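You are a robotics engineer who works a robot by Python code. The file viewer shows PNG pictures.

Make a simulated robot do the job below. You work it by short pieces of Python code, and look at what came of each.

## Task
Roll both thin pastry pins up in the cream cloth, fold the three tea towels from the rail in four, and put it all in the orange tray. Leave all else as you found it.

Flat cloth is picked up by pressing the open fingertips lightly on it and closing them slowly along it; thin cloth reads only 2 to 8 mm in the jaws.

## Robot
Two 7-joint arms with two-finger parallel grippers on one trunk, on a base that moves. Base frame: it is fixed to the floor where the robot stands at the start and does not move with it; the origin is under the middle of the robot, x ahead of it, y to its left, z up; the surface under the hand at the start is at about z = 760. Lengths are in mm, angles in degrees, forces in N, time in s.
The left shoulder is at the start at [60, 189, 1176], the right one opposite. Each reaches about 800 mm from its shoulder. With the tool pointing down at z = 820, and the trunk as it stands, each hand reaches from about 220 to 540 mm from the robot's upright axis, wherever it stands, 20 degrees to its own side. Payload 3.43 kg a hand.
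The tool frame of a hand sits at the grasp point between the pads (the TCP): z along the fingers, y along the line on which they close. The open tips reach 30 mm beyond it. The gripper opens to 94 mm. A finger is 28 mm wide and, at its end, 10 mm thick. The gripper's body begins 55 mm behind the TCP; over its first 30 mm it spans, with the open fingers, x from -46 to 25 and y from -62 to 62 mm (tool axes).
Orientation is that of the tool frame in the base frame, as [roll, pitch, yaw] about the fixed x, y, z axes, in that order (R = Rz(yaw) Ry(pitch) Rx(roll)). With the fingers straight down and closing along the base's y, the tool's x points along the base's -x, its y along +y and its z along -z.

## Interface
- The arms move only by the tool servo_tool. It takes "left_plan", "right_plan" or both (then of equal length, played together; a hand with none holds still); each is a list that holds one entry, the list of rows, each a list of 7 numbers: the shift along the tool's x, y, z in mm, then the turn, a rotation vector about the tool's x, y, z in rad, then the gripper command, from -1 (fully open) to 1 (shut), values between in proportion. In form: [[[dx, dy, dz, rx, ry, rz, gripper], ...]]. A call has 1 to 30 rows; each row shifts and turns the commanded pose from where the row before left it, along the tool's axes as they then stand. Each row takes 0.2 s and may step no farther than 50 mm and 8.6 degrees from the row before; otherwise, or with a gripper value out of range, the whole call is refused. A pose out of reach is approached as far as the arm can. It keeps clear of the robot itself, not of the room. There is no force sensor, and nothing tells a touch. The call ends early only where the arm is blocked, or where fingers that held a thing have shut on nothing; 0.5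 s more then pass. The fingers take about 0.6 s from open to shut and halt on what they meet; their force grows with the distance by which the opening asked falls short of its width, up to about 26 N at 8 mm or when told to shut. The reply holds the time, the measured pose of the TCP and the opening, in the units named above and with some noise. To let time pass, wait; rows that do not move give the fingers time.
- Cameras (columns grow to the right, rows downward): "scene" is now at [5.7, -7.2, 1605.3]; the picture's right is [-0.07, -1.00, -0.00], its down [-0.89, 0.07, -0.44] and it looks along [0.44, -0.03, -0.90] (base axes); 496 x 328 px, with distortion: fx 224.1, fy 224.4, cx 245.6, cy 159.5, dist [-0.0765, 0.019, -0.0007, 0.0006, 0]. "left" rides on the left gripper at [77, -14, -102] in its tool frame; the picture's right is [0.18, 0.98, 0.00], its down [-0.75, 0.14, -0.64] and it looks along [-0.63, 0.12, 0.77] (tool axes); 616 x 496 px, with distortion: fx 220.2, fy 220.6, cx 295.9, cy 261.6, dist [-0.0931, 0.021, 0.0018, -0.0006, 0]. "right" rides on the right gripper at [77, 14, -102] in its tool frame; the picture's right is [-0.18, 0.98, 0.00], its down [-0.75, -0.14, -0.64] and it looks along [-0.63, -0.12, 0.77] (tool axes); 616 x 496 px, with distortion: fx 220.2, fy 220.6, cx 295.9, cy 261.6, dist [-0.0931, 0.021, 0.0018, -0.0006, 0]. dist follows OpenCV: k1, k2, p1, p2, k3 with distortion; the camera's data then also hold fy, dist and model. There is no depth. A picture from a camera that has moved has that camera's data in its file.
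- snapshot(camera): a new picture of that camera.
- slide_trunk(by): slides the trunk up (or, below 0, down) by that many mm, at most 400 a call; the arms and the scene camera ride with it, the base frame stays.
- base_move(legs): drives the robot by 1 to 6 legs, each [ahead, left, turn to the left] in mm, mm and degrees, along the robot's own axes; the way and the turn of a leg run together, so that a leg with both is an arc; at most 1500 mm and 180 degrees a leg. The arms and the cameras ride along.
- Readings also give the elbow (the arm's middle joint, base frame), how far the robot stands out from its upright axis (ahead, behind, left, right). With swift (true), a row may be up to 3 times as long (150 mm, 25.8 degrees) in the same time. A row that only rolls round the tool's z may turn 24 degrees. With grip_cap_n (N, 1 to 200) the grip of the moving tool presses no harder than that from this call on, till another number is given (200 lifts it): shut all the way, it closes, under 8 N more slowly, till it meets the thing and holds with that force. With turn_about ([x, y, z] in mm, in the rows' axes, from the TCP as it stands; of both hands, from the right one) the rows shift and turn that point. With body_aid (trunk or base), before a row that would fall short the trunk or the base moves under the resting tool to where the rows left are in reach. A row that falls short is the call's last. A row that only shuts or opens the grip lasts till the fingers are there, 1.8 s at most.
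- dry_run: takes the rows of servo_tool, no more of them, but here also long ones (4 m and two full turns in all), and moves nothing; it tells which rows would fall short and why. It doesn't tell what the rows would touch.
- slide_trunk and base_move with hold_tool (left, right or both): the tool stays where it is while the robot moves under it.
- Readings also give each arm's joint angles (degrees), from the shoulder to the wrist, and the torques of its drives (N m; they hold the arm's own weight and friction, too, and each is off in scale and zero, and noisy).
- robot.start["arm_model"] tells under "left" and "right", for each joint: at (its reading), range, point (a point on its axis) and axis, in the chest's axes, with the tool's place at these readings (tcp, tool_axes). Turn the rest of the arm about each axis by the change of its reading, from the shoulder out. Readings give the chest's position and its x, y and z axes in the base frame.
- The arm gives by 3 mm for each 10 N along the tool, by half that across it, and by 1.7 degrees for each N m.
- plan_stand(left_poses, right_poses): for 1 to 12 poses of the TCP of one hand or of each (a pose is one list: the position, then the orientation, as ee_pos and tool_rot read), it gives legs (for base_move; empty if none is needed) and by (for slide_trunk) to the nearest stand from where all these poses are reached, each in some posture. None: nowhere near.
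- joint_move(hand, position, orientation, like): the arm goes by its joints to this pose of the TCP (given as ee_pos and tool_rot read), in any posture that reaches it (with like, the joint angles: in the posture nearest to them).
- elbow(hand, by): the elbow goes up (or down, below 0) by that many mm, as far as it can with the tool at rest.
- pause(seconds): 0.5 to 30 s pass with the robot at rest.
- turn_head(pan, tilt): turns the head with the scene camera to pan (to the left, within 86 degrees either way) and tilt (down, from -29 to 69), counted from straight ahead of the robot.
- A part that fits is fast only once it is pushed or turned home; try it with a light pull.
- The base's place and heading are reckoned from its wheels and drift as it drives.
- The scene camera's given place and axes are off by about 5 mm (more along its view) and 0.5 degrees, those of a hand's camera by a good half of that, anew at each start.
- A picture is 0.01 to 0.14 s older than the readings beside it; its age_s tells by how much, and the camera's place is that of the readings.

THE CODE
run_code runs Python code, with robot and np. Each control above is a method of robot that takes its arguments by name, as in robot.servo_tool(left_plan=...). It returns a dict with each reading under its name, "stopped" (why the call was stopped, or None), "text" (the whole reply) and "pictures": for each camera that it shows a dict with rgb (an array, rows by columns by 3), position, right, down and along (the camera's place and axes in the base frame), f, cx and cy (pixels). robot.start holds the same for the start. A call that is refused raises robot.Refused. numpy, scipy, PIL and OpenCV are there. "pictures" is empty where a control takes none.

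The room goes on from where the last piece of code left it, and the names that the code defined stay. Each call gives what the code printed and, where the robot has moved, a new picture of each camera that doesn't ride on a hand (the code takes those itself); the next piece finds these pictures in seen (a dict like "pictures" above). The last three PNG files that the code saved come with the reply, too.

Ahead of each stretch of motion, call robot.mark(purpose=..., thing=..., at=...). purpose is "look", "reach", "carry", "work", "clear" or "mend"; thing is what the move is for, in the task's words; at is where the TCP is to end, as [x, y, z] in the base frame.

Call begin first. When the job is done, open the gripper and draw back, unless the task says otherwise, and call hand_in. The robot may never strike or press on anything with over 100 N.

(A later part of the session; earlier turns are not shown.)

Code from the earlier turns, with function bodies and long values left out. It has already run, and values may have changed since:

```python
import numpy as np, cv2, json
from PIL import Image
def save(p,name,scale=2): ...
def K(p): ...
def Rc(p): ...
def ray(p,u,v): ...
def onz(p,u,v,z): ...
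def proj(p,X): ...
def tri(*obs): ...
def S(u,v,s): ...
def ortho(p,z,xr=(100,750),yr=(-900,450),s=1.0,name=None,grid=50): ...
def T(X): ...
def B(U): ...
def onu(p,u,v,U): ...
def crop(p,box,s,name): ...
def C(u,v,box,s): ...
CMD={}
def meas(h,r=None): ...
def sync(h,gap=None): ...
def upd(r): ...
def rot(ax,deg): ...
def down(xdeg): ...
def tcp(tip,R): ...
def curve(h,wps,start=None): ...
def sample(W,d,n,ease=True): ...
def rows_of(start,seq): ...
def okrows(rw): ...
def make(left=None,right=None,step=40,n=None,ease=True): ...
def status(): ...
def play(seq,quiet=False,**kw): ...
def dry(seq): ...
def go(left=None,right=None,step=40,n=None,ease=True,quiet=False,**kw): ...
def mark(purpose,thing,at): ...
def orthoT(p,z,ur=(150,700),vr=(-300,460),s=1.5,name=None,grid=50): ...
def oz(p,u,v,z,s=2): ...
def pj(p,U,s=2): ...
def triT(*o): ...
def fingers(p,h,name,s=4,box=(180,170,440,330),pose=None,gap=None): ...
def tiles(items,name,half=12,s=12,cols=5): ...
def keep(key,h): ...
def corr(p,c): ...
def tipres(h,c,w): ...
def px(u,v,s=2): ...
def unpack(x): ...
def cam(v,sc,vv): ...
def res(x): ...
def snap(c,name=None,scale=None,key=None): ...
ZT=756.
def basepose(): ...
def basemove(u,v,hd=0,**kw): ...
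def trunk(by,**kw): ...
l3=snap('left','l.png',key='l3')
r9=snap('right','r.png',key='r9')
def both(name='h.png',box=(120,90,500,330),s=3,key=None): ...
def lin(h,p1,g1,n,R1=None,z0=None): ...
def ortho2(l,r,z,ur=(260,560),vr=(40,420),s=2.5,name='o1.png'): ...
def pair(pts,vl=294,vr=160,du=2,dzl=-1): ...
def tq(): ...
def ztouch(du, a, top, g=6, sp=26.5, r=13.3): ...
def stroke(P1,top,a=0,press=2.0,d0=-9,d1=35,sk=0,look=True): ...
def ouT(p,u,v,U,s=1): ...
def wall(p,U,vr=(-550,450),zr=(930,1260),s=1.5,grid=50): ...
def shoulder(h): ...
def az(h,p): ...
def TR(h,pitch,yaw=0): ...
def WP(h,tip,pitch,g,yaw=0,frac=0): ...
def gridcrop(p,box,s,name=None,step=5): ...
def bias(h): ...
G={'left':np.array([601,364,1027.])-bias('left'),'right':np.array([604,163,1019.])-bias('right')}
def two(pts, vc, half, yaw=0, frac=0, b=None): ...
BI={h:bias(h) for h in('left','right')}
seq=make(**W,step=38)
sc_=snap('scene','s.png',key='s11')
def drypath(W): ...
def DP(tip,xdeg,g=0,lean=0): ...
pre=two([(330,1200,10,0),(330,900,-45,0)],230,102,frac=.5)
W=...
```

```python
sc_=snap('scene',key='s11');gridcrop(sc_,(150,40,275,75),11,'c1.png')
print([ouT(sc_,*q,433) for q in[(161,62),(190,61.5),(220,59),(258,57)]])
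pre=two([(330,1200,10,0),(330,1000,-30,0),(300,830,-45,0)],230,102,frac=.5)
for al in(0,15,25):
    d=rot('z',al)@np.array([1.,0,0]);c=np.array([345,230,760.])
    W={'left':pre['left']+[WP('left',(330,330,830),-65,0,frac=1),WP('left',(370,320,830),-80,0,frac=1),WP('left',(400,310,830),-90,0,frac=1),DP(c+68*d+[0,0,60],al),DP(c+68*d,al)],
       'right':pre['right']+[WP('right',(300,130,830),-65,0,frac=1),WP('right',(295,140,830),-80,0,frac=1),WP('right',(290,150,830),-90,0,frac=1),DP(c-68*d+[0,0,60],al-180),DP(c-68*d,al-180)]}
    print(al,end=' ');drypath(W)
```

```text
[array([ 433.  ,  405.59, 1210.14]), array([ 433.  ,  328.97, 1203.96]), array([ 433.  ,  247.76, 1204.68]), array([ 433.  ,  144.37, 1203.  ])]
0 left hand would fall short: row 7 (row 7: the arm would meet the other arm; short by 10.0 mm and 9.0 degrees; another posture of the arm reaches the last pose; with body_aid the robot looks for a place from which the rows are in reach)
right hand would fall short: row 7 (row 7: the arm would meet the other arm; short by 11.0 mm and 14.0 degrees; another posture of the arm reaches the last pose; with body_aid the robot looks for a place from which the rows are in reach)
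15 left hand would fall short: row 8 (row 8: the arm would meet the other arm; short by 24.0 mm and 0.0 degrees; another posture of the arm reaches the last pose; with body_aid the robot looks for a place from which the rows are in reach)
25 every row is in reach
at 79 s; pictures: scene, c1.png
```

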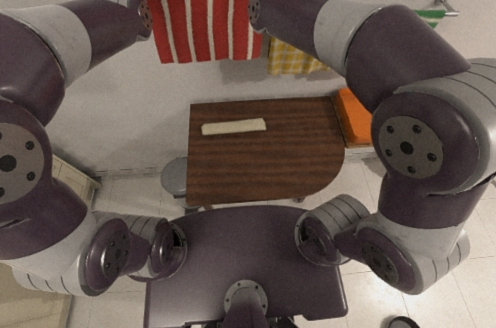

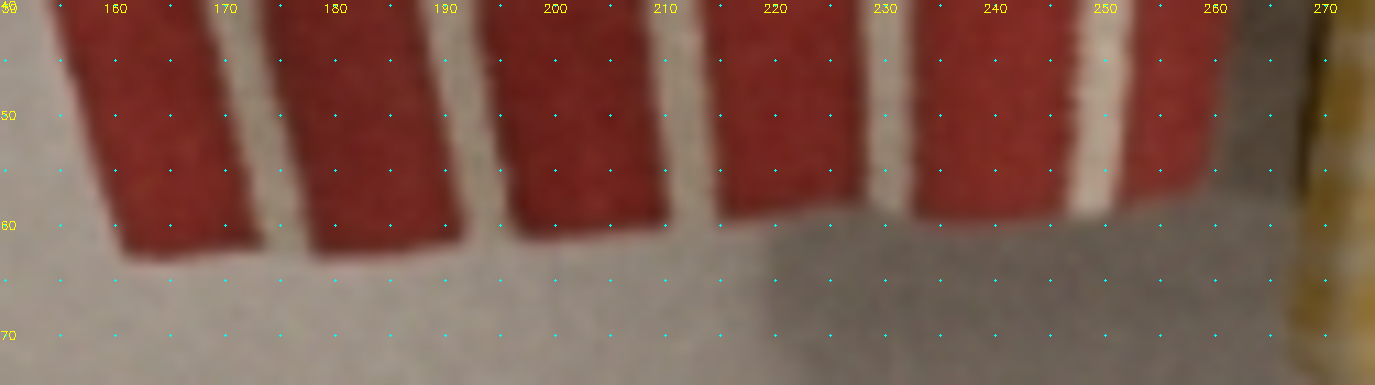

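```python
def laypts(c0,al,S):
    d=rot('z',al)@np.array([1.,0,0]);out=[]
    for q in S:
        s,z,pt,g=q[:4];c=np.array([*c0,0])+s*d;o=dict(v=c[1],yaw=al);o.update(q[4] if len(q)>4 else {})
        out.append((c[0],z,pt,g,o))
    return out
AL=25;c0=(236,200);Lh=388
A=[(350,1400,25,0,dict(v=240,yaw=10,frac=.2))]+laypts(c0,AL,[(5,ZT+Lh+50,-10,0),(0,ZT+Lh+10,-15,0)])
Bp=laypts(c0,AL,[(30,ZT+Lh-20,-20,0),(120,ZT+Lh-105,-30,0),(222,ZT+Lh-205,-35,0)])
Cp=laypts(c0,AL,[(150,ZT+150,-42,0),(75,ZT+85,-50,0),(25,ZT+18,-55,0),(-10,ZT+35,-55,14)])
t=drypath(two(A+Bp+Cp,0,103))
```

```text
left hand would fall short: row 2, 9, 10 (row 2: joint 2, 4 at its end (1 is at the shoulder); short by 227.0 mm and 38.0 degrees; the last pose is in reach with the trunk moved by -250.0 mm; with body_aid the robot looks for a place from which the rows are in reach)
right hand would fall short: row 2, 3, 4, 5 (row 2: joint 2, 4 at its end (1 is at the shoulder); short by 174.0 mm and 31.0 degrees; another posture of the arm reaches the last pose; with body_aid the robot looks for a place from which the rows are in reach)
at 79 s; pictures: scene
```

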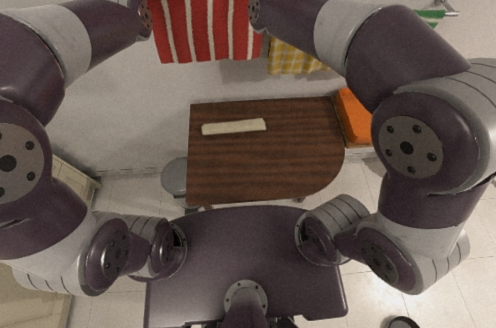

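```python
def shifted(pts,du,dv=0): return [(q[0]+du,*q[1:4],dict(q[4],v=q[4]['v']+dv)) for q in pts]
A=laypts(c0,AL,[(60,ZT+Lh+180,-10,0,dict(yaw=15,frac=.3)),(5,ZT+Lh+50,-42,0),(0,ZT+Lh+10,-45,0)])
Bp=laypts(c0,AL,[(30,ZT+Lh-20,-45,0),(120,ZT+Lh-105,-45,0),(222,ZT+Lh-205,-45,0)])
Cp=laypts(c0,AL,[(150,ZT+150,-47,0),(75,ZT+85,-52,0),(25,ZT+18,-55,0),(-10,ZT+35,-55,14)])
for du in (60,100,140):
    print(du,end=' ');t=drypath(two(shifted(A+Bp+Cp,du),0,103))
a=orthoT(r9,0,(-1200,300),(-900,1100),.5,grid=200);b=orthoT(l3,0,(-1200,300),(-900,1100),.5,grid=200);Image.fromarray(np.vstack([a,b])).save('o3.png')
```

```text
60 left hand would fall short: row 1 (row 1: joint 2, 4 at its end (1 is at the shoulder); short by 39.0 mm and 8.0 degrees; another posture of the arm reaches the last pose; with body_aid the robot looks for a place from which the rows are in reach)
100 every row is in reach
140 every row is in reach
at 79 s; pictures: scene, o3.png
```

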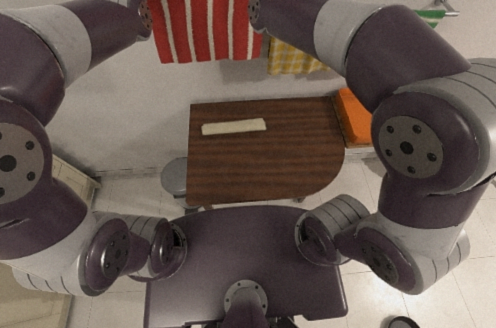

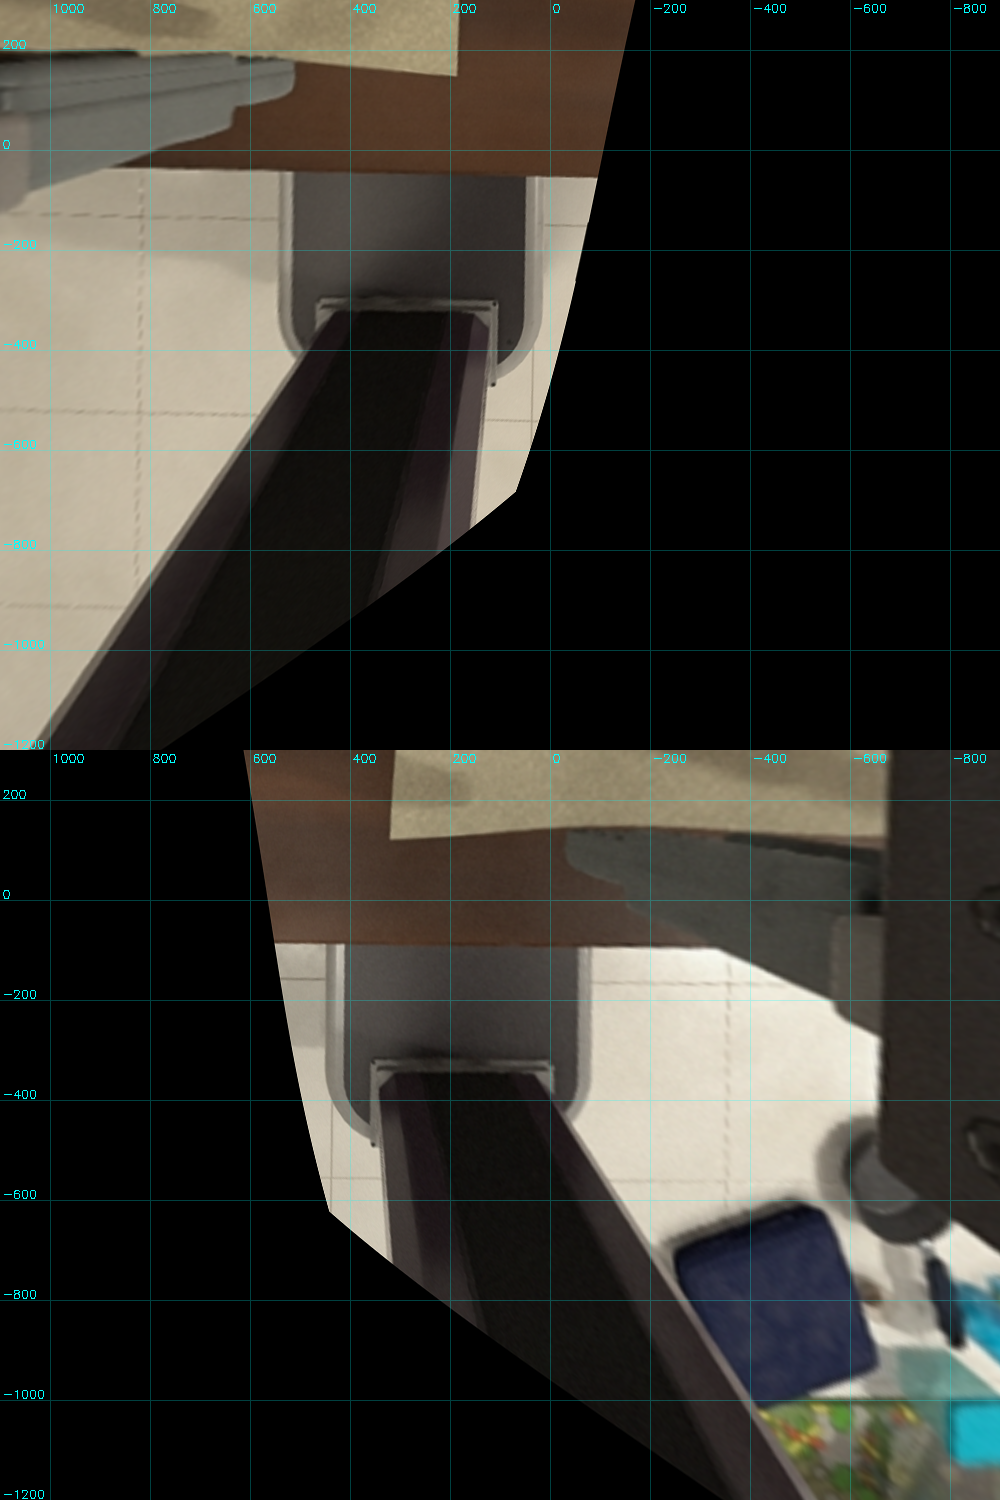

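```python
A=laypts(c0,AL,[(100,ZT+Lh+270,10,0,dict(yaw=8,frac=.3,v=255)),(35,ZT+Lh+130,-30,0,dict(yaw=20)),(3,ZT+Lh+45,-45,0),(0,ZT+Lh+10,-45,0)])
du=80
W=two(shifted(A+Bp+Cp,du),0,103)
for al in (25,):
    d=rot('z',al)@np.array([1.,0,0]);c=np.array([c0[0]+du,c0[1],760.])+104*d
    for hs in (68,74):
        W2={'left':W['left']+[WP('left',(330+du,330,830),-65,0,frac=1),WP('left',(360+du,320,830),-80,0,frac=1),WP('left',(385+du,310,830),-90,0,frac=1),DP(c+hs*d+[0,0,60],al),DP(c+hs*d,al,50)],
       'right':W['right']+[WP('right',(270+du,110,830),-65,0,frac=1),WP('right',(270+du,130,830),-80,0,frac=1),WP('right',(270+du,150,830),-90,0,frac=1),DP(c-hs*d+[0,0,60],al-180),DP(c-hs*d,al-180,50)]}
        print(al,hs,end=' ');drypath(W2)
```

```text
25 68 every row is in reach
25 74 every row is in reach
at 79 s; pictures: scene
```

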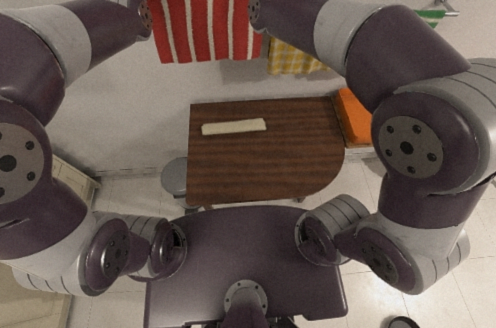

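```python
mark('carry','red tea towel',[260,110,1175])
r=basemove(-157,226)
BI={h:np.zeros(3) for h in BI}
seq=make(**two(A,0,103),step=32)
if 'every row' in dry(seq):
    play(seq)
    sc_=snap('scene','s.png',key='s12')
```

```text
leg [-79.9  -0.4   0.6] None
left tcp [ 327.23  371.96 1570.1 ] err [0. 0. 0.] aerr 0.0 gap 2.0 q [-8.8, -8.5, 11.2, 108.6, 5.6, -66.5, -97.3]
right tcp [ 328.95  166.17 1569.1 ] err [0. 0. 0.] aerr 0.0 gap 2.0 q [-21.7, -17.9, 36.3, 88.2, 13.0, -63.4, -108.3]
t 81.0 base [-158.92  228.78] -16.5 chest z 1177.6
18 rows: every row is in reach
["left joints allow a turn about the tool's z of: [20.0, -320.0]", "right joints allow a turn about the tool's z of: [190.0, -170.0]"]
left tcp [ 174.08  284.46 1175.3 ] err [0.83 0.07 0.09] aerr 0.4 gap 2.0 q [-54.5, -0.3, -1.1, 138.7, 118.5, -52.6, -146.9]
right tcp [ 260.51   98.65 1174.7 ] err [ 0.21  0.97 -0.51] aerr 0.2 gap 2.0 q [0.7, -4.7, 2.8, 138.9, -93.1, -17.8, -15.4]
t 86.0 base [-158.61  228.77] -16.5 chest z 1176.7
at 86 s; pictures: scene, s.png
```

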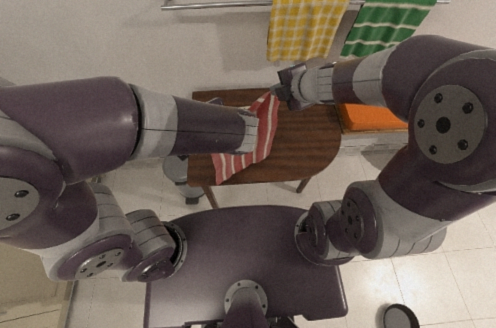

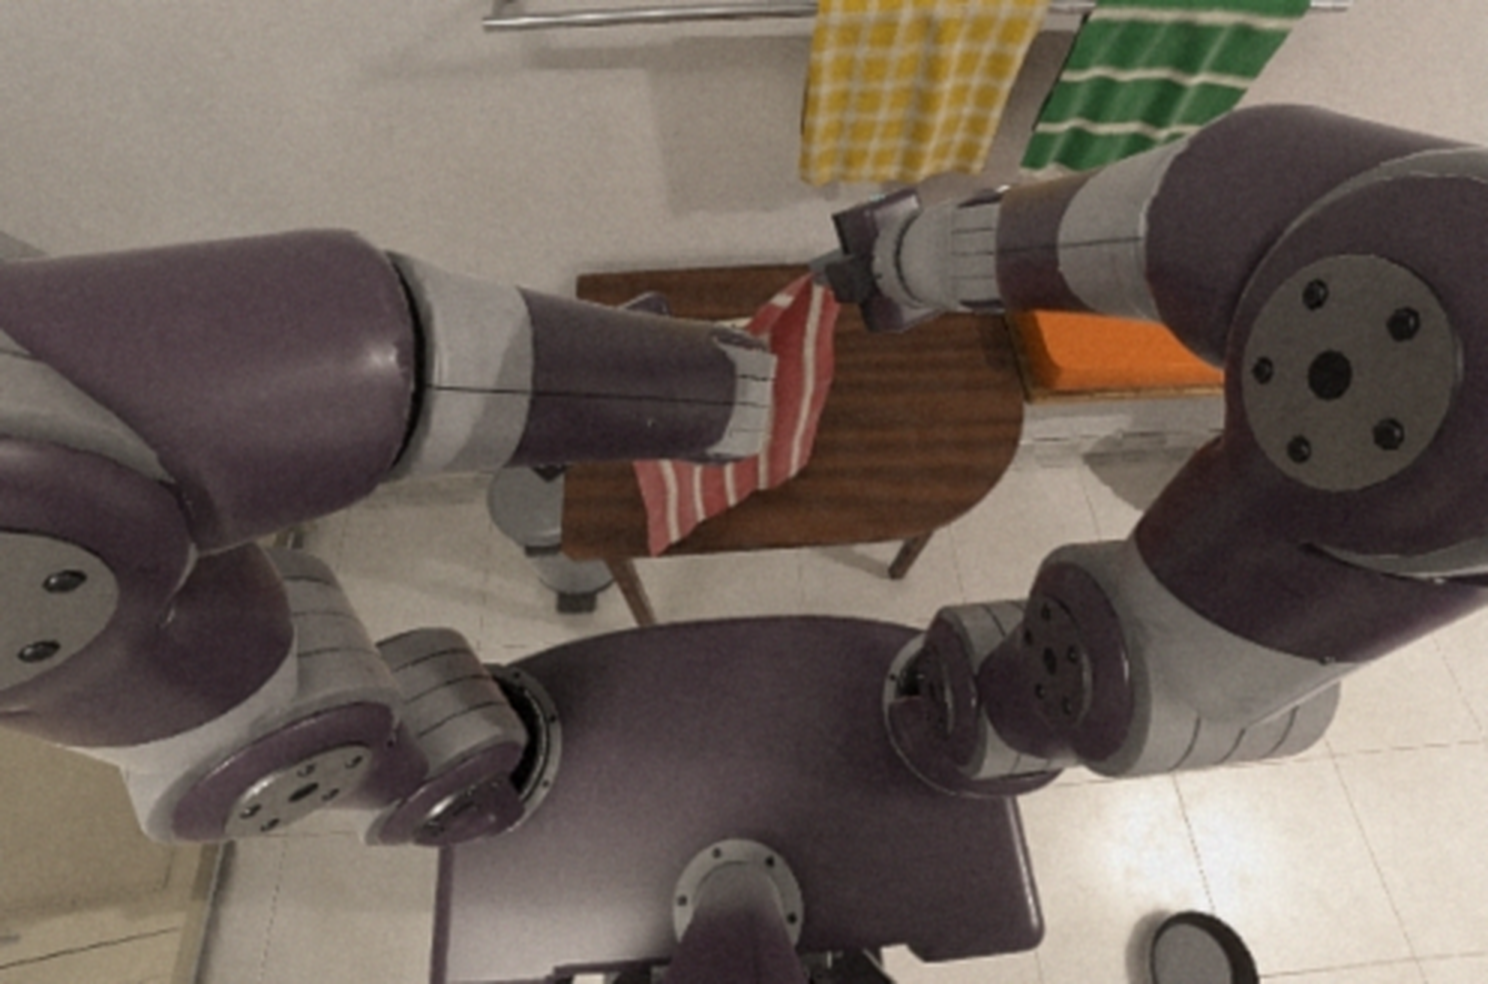

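```python
sc_=snap('scene',key='s12');orthoT(sc_,765,(120,520),(-20,440),2,'o1.png')
seq=make(**two(Bp,0,103),step=22);t=dry(seq)
t=drypath(two(Bp+Cp,0,103))
```

```text
16 rows: every row is in reach
every row is in reach
at 87 s; pictures: scene, o1.png
```

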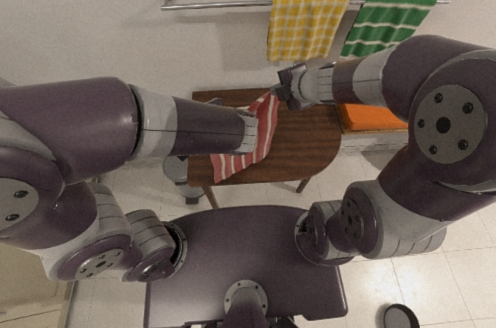

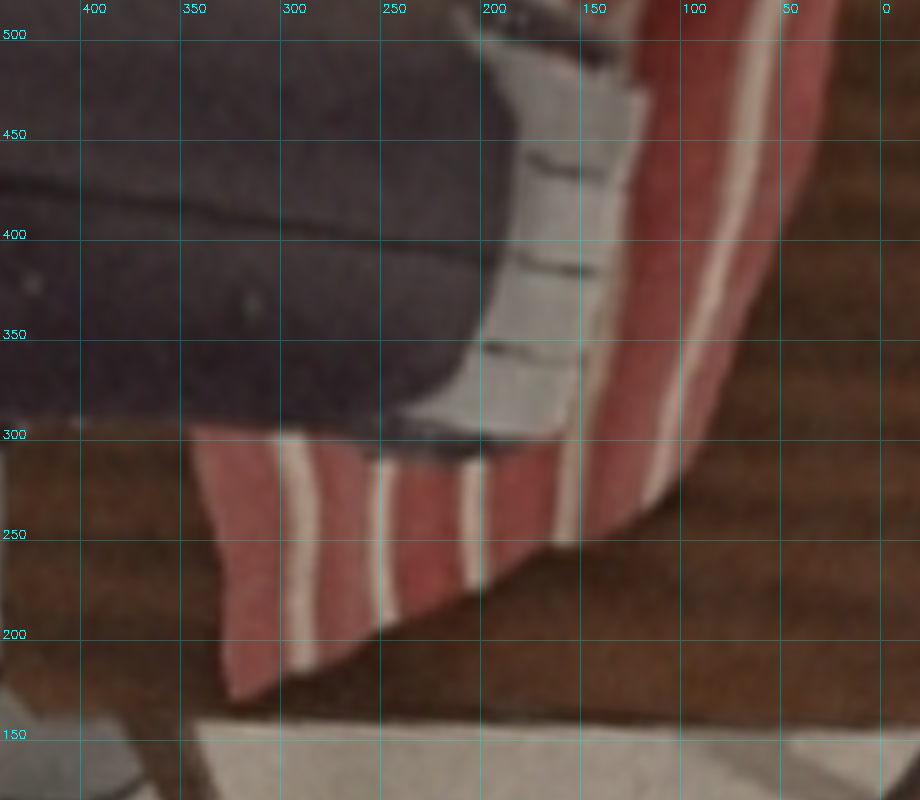

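```python
mark('work','red tea towel',two(Bp,0,103)['right'][-1][0]);play(seq)
sc_=snap('scene',key='s13');orthoT(sc_,ZT+2,(120,560),(-20,460),2,'o1.png')
l=snap('left','l.png',1.5);r=snap('right','r.png',1.5)
```

```text
["left joints allow a turn about the tool's z of: [60.0, -330.0]", "right joints allow a turn about the tool's z of: [240.0, -220.0]"]
left tcp [375.7  379.12 959.4 ] err [ 1.25  0.91 -0.81] aerr 0.2 gap 2.0 q [-16.5, 37.8, 19.8, 107.2, 55.0, -34.7, -107.7]
right tcp [461.66 191.71 958.7 ] err [ 0.16  0.21 -1.51] aerr 0.1 gap 2.0 q [-11.9, 37.1, 37.3, 72.6, -39.0, -14.5, -61.2]
t 91.0 base [-158.61  228.77] -16.5 chest z 1176.6
at 91 s; pictures: scene, o1.png, l.png, r.png
```

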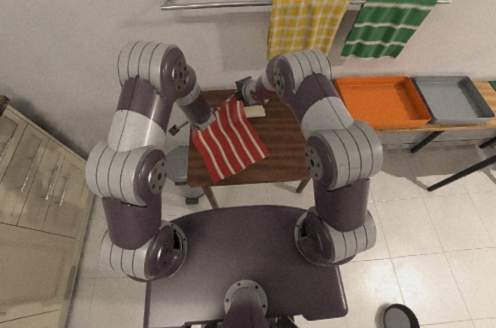

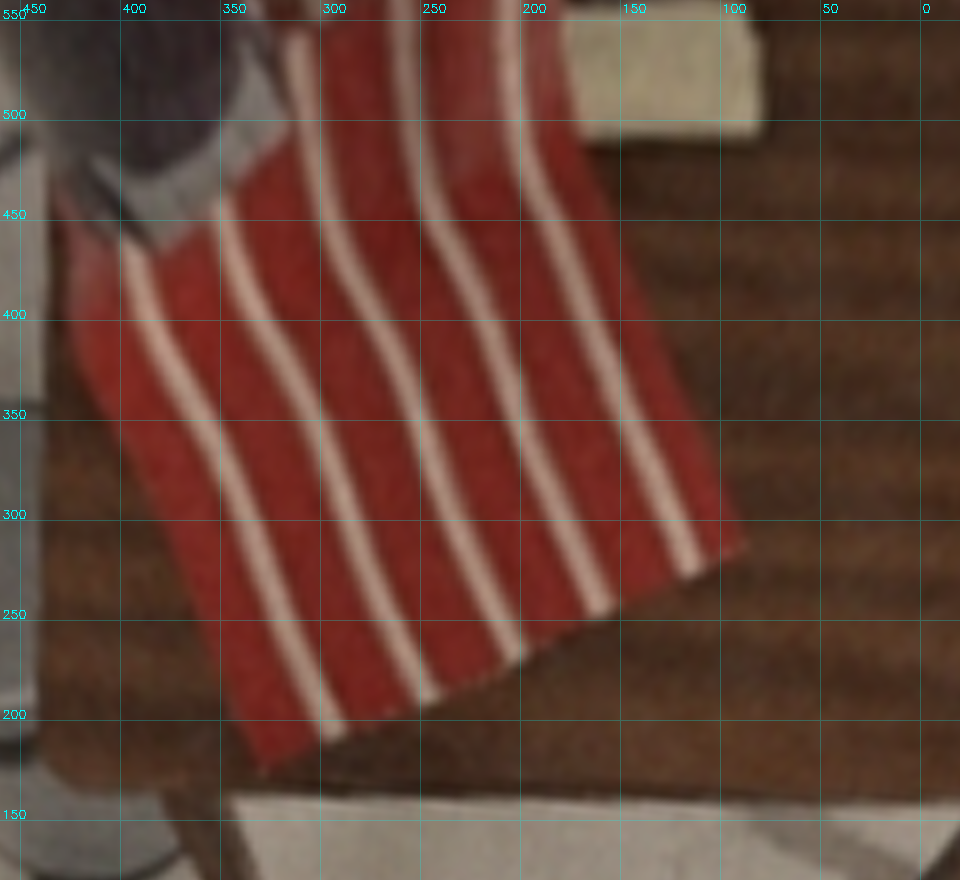

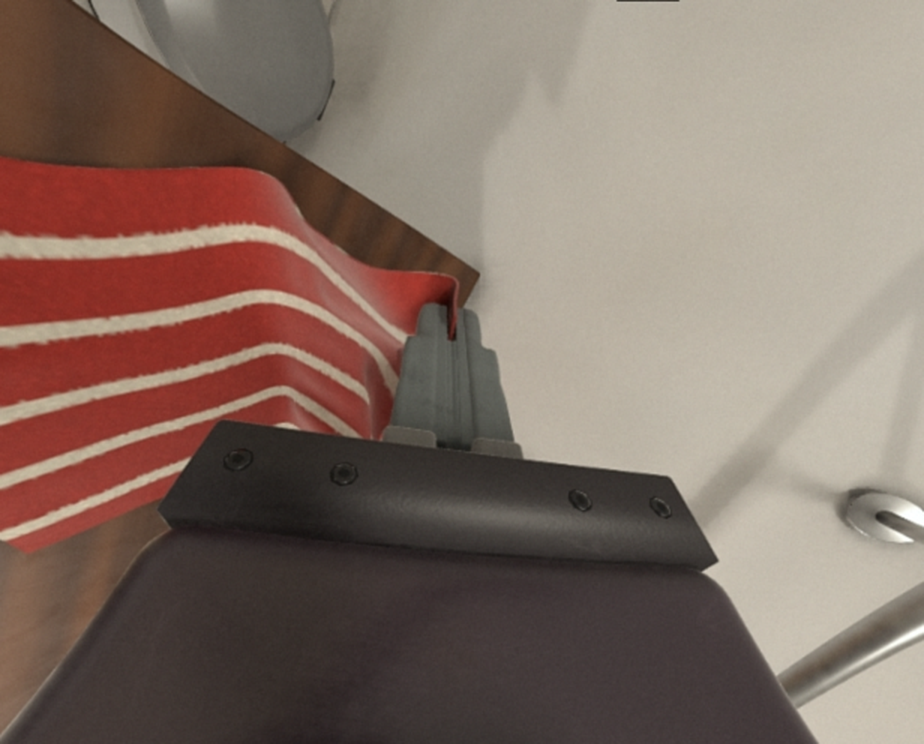

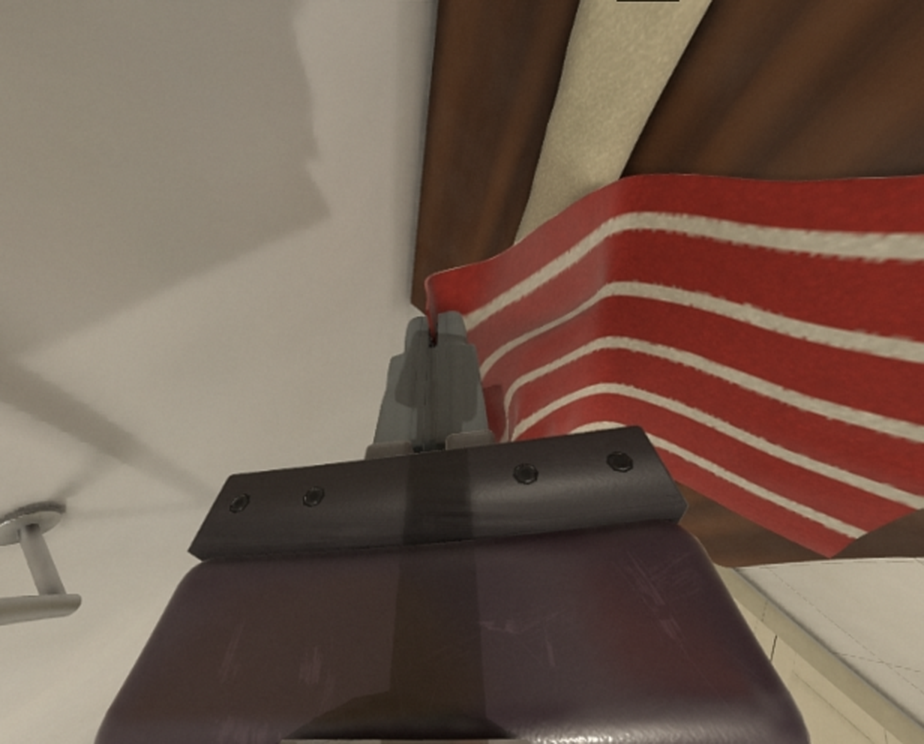

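```python
c0=(230,208.5)
Cp=laypts(c0,AL,[(150,ZT+152,-47,0,dict(half=108)),(80,ZT+90,-52,0,dict(half=111)),(42,ZT+42,-54,0,dict(half=111))])
seq=make(**two(Cp,0,111),step=22)
if 'every row' in dry(seq):
    play(seq)
    l=snap('left','l.png',1.5);r=snap('right','r.png',1.5)
    ortho2(l,r,ZT+3,(140,500),(40,440),2)
```

```text
12 rows: every row is in reach
["left joints allow a turn about the tool's z of: [100.0, -270.0]", "right joints allow a turn about the tool's z of: [260.0, -90.0]"]
left tcp [205.64 319.46 821.8 ] err [ 0.46  0.06 -0.47] aerr 0.2 gap 2.0 q [-37.7, 47.6, 38.7, 108.2, 48.3, -44.2, -71.4]
right tcp [298.8  118.34 821.8 ] err [-0.2   0.14 -0.47] aerr 0.2 gap 2.0 q [-5.4, 31.8, 65.5, 79.3, -21.2, -32.7, -87.9]
t 93.9 base [-158.61  228.77] -16.5 chest z 1176.6
at 94 s; pictures: scene, l.png, r.png, o1.png
```

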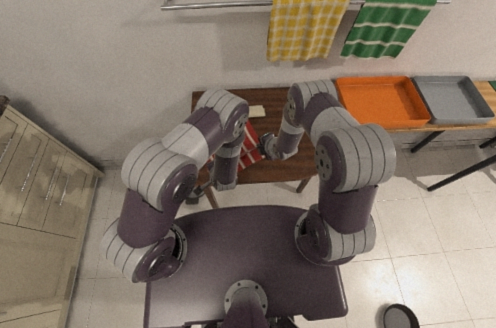

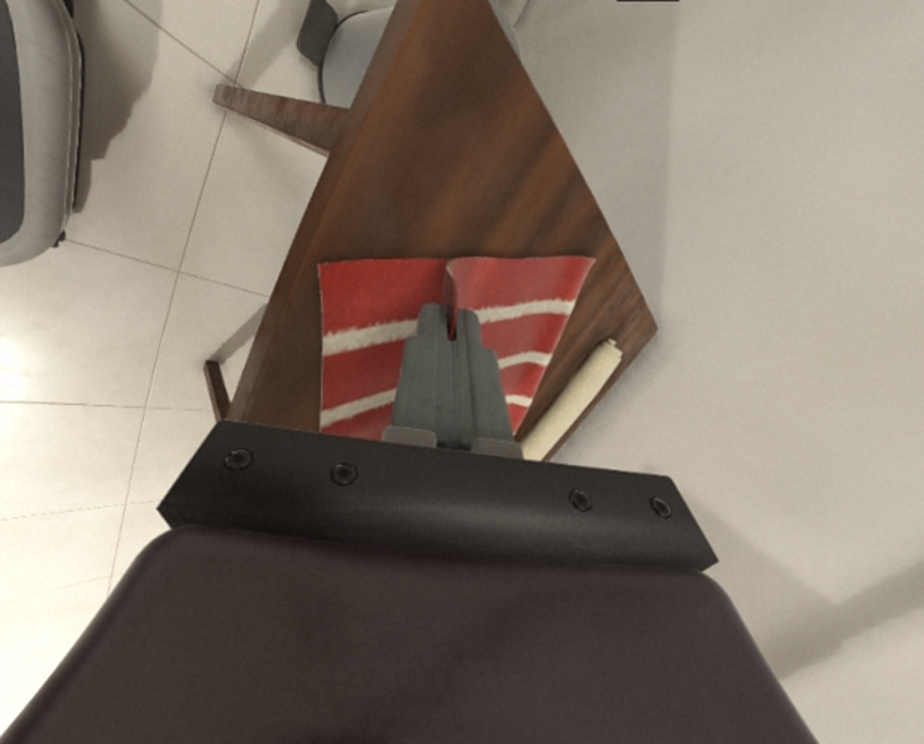

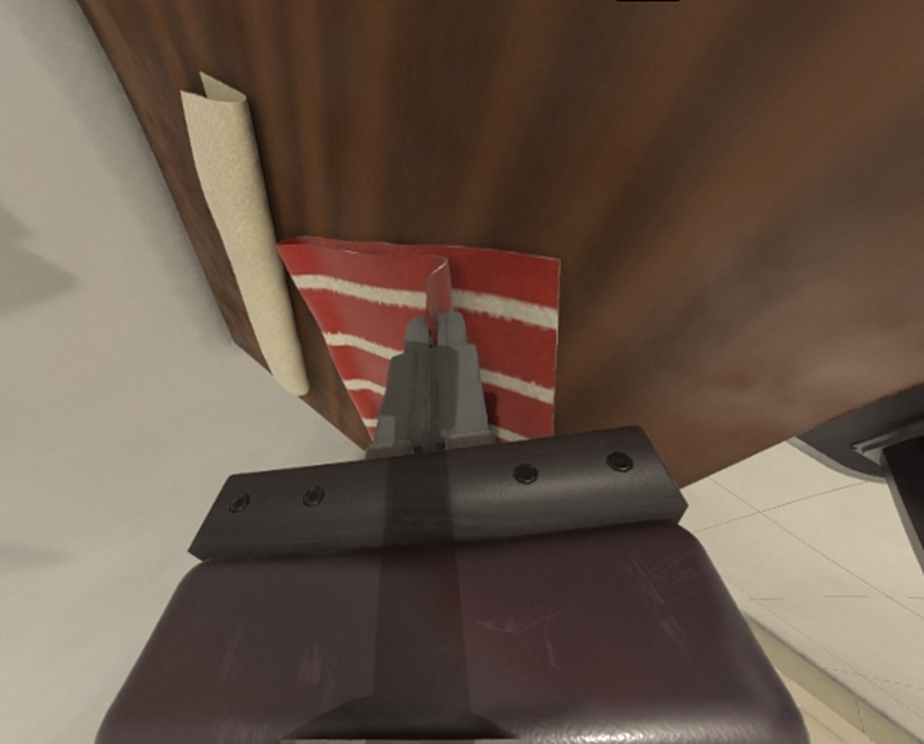

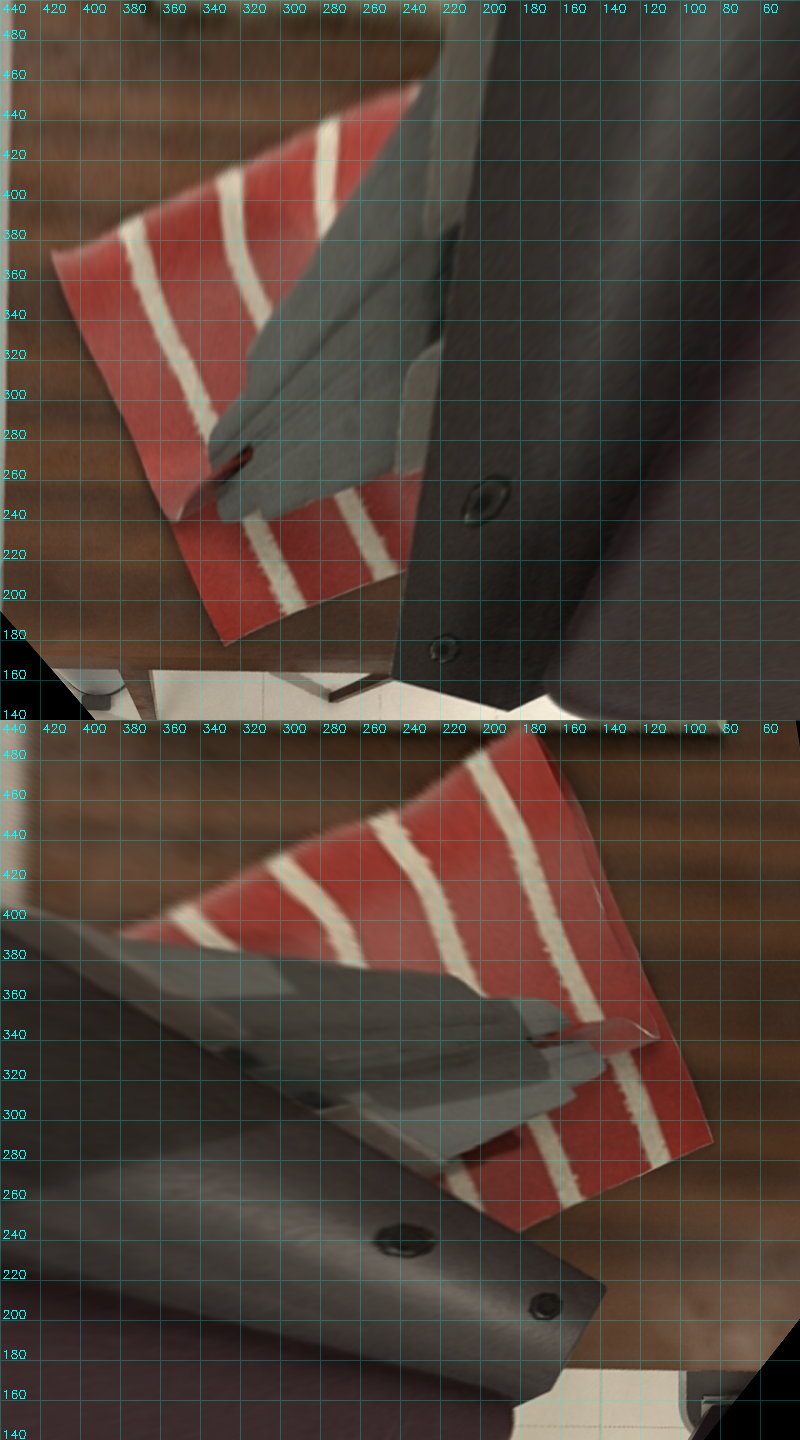

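```python
c0=(233.5,206.5)
go(**two(laypts(c0,AL,[(24,ZT+16.5,-55,0)]),0,111),n=3,quiet=True)
mark('clear','red tea towel',[260,100,830])
go(**two(laypts(c0,AL,[(24,ZT+16.5,-55,14)]),0,111),n=2,quiet=True)
go(**two(laypts(c0,AL,[(2,ZT+19,-55,16),(-16,ZT+34,-57,24),(-10,ZT+70,-62,36)]),0,111),step=20)
l=snap('left','l.png',1.5,key='l14');r=snap('right','r.png',1.5,key='r14')
ortho2(l,r,ZT+4,(140,500),(40,440),2)
```

```text
["left joints allow a turn about the tool's z of: [110.0, -270.0]", "right joints allow a turn about the tool's z of: [260.0, -90.0]"]
["left joints allow a turn about the tool's z of: [110.0, -270.0]", "right joints allow a turn about the tool's z of: [260.0, -90.0]"]
["left joints allow a turn about the tool's z of: [110.0, -280.0]", "right joints allow a turn about the tool's z of: [260.0, -110.0]"]
left tcp [165.53 297.46 852.5 ] err [0.77 0.54 0.01] aerr 0.4 gap 36.0 q [-42.9, 39.0, 37.0, 116.6, 50.1, -35.0, -69.5]
right tcp [258.94  96.2  851.1 ] err [ 0.36  0.48 -1.39] aerr 0.3 gap 37.0 q [-3.2, 21.8, 64.0, 91.2, -24.5, -25.1, -86.9]
t 98.3 base [-158.61  228.77] -16.5 chest z 1176.6
at 98 s; pictures: scene, l.png, r.png, o1.png
```

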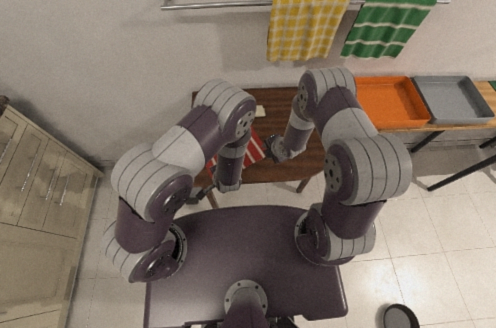

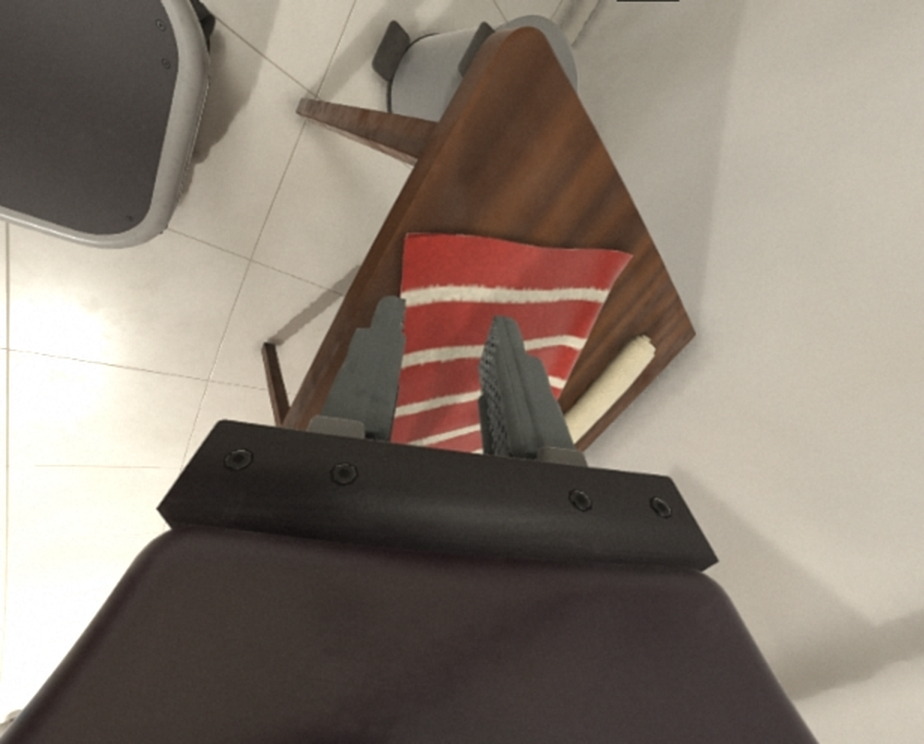

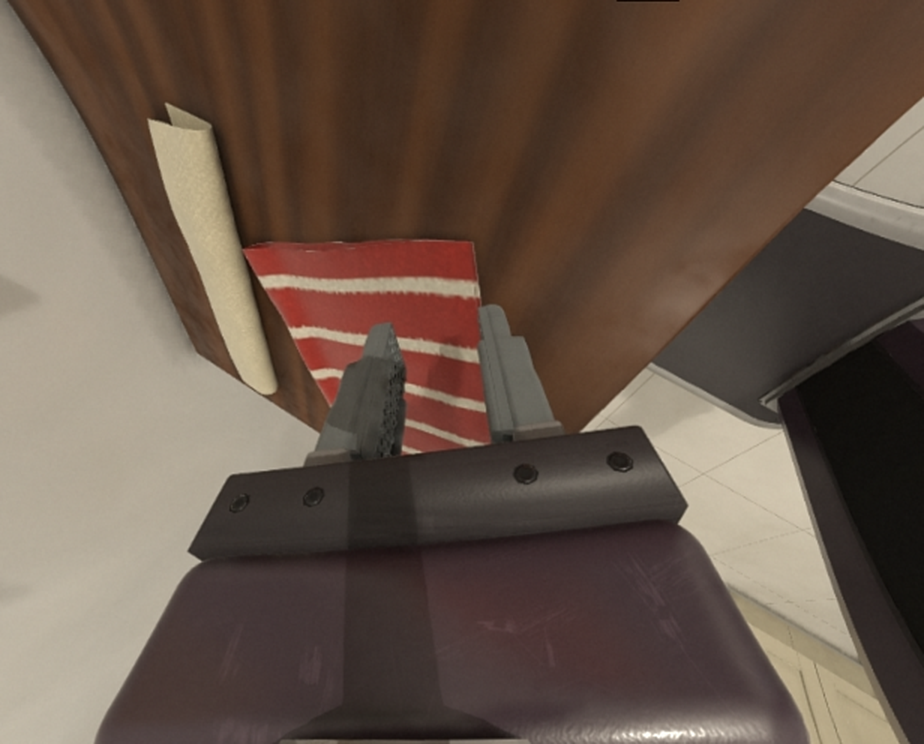

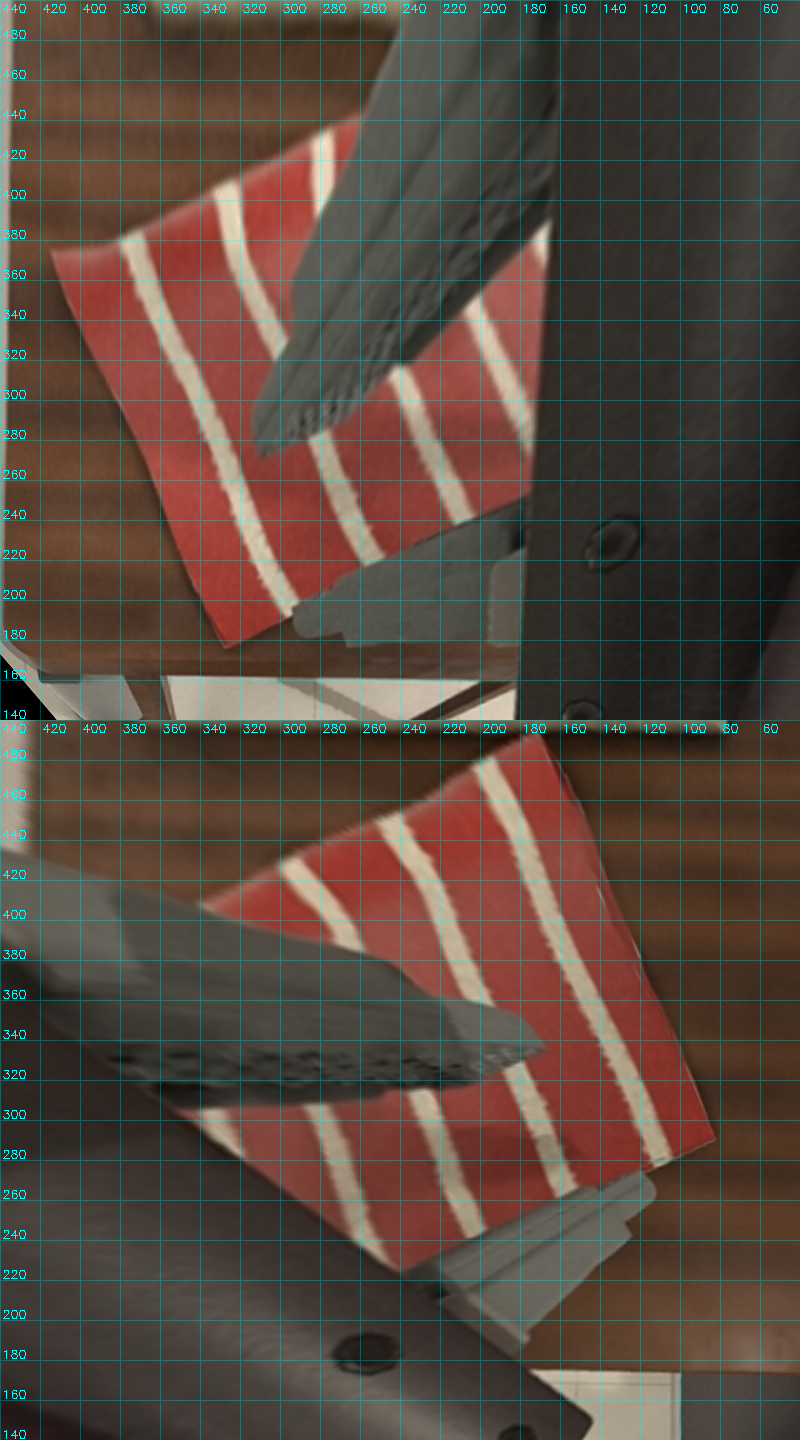

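```python
def to_mid(cen,al,hs=72,zt=800,g=44):
    d=rot('z',al)@np.array([1.,0,0]);e=rot('z',al)@np.array([0,1.,0]);c=np.array([*cen,zt]);f=c+hs*d;n=c-hs*d
    L0=CMD['left'][0]+30*CMD['left'][1][:,2];R0=CMD['right'][0]+30*CMD['right'][1][:,2]
    lm=f+45*e+[0,0,32];rm=n-50*e+[0,0,28]
    W={'left':[WP('left',L0+(lm-L0)*.35+[0,15,0],-64,g,frac=1),WP('left',L0+(lm-L0)*.7+[0,10,0],-80,g,frac=1),WP('left',lm,-90,g,frac=1),DP(f,al,g)],
       'right':[WP('right',R0+(rm-R0)*.35,-66,g,frac=1),WP('right',R0+(rm-R0)*.7,-80,g,frac=1),WP('right',rm,-90,g,frac=1),DP(n,al-180,g)]}
    return W,f,n
W,f,n=to_mid((332.5,249),24)
seq=make(**W)
if 'every row' in dry(seq):
    mark('reach','red tea towel',W['right'][-1][0]);play(seq)
    l=snap('left','l.png',1.5,key='l15');r=snap('right','r.png',1.5,key='r15')
    ortho2(l,r,ZT+4,(140,500),(40,440),2)
```

```text
22 rows: every row is in reach
["left joints allow a turn about the tool's z of: [30.0, -310.0]", "right joints allow a turn about the tool's z of: [170.0, -170.0]"]
left tcp [399.03 279.23 829.3 ] err [ 0.75  0.94 -0.7 ] aerr 0.2 gap 43.0 q [-15.8, 71.9, 7.7, 60.3, 0.0, 40.1, -140.5]
right tcp [266.91 220.7  829.9 ] err [ 0.19  0.98 -0.1 ] aerr 0.1 gap 43.0 q [-26.4, 41.9, 44.0, 71.2, 0.0, 22.8, 2.4]
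t 103.6 base [-158.61  228.77] -16.5 chest z 1176.6
at 104 s; pictures: scene, l.png, r.png, o1.png
```

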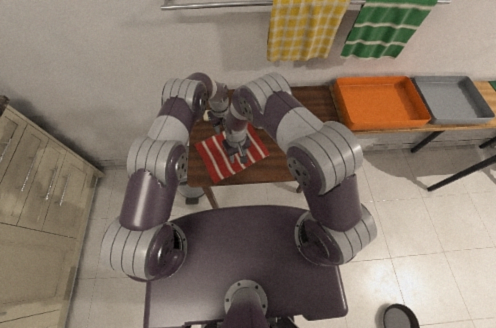

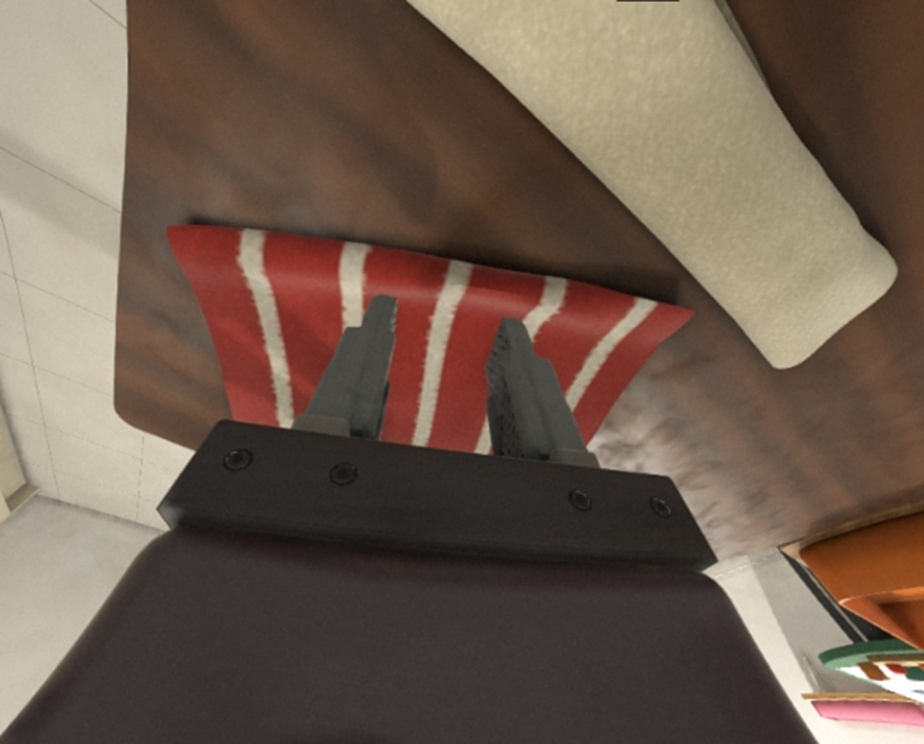

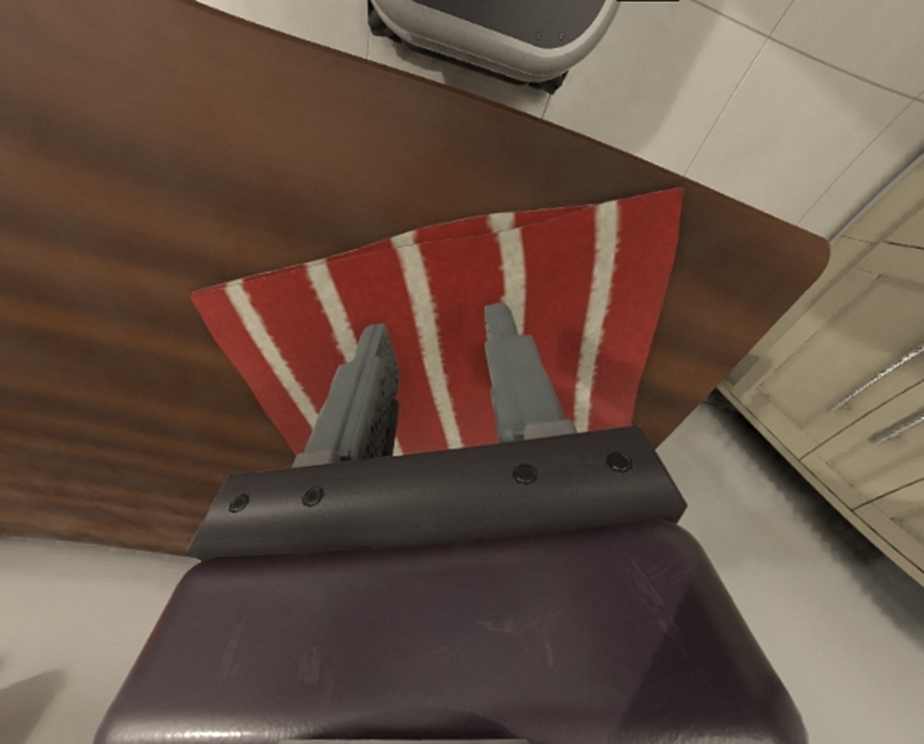

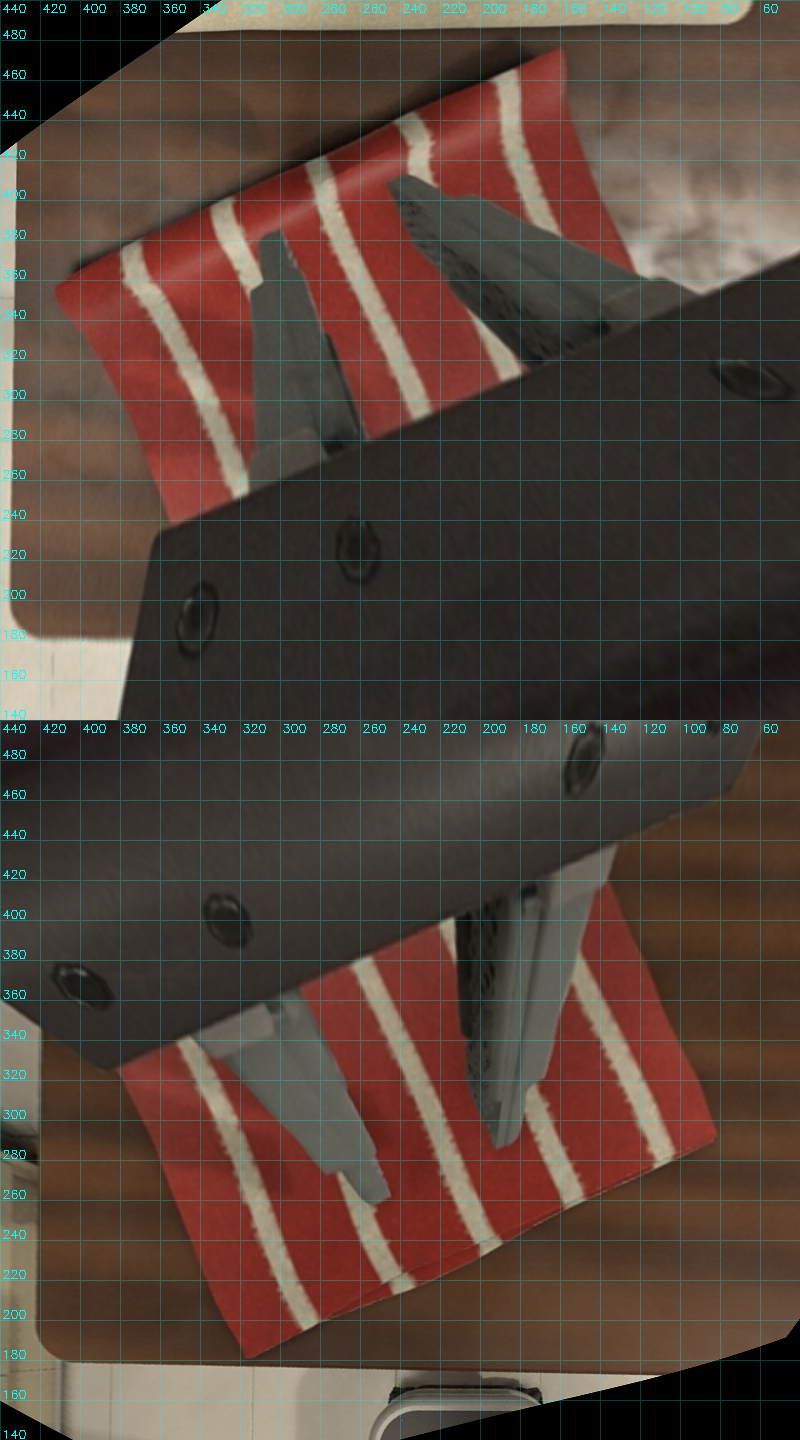

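```python
def press(tips,Rs,g,z=759,want=2.2):
    b={h:bias(h) for h in tips}
    W={h:[(tcp([*tips[h],z+9],Rs[h])-b[h],Rs[h],g),(tcp([*tips[h],z],Rs[h])-b[h],Rs[h],g)] for h in tips}
    go(**W,step=11,quiet=True)
    e={h:bias(h)[2]-b[h][2] for h in tips};print('press err',e,'touch z',{h:round(meas(h)[0][2]-30,1) for h in tips})
    return e
def pinch(e,want=2.2,shift=None,n=9):
    seq={}
    for h in e:
        p=CMD[h][0].copy();z=p[2]+e[h]-want;p[2]=z
        if shift is not None: p[:2]+=shift
        seq[h]=lin(h,p,0,n,z0=z);seq[h]+=[seq[h][-1]]*2
    play(seq)
al=25.5
e=press({'left':(392,274),'right':(266,212)},{'left':down(al),'right':down(al-180)},44)
mark('work','red tea towel',CMD['right'][0])
if min(e.values())>0.8:
    pinch(e)
l,r=both('h0.png')
```

```text
["left joints allow a turn about the tool's z of: [30.0, -310.0]", "right joints allow a turn about the tool's z of: [170.0, -170.0]"]
press err {'left': np.float64(0.7000000000000455), 'right': np.float64(0.6000000000000227)} touch z {'left': np.float64(759.7), 'right': np.float64(759.6)}
at 105 s; pictures: scene, h0.png
```

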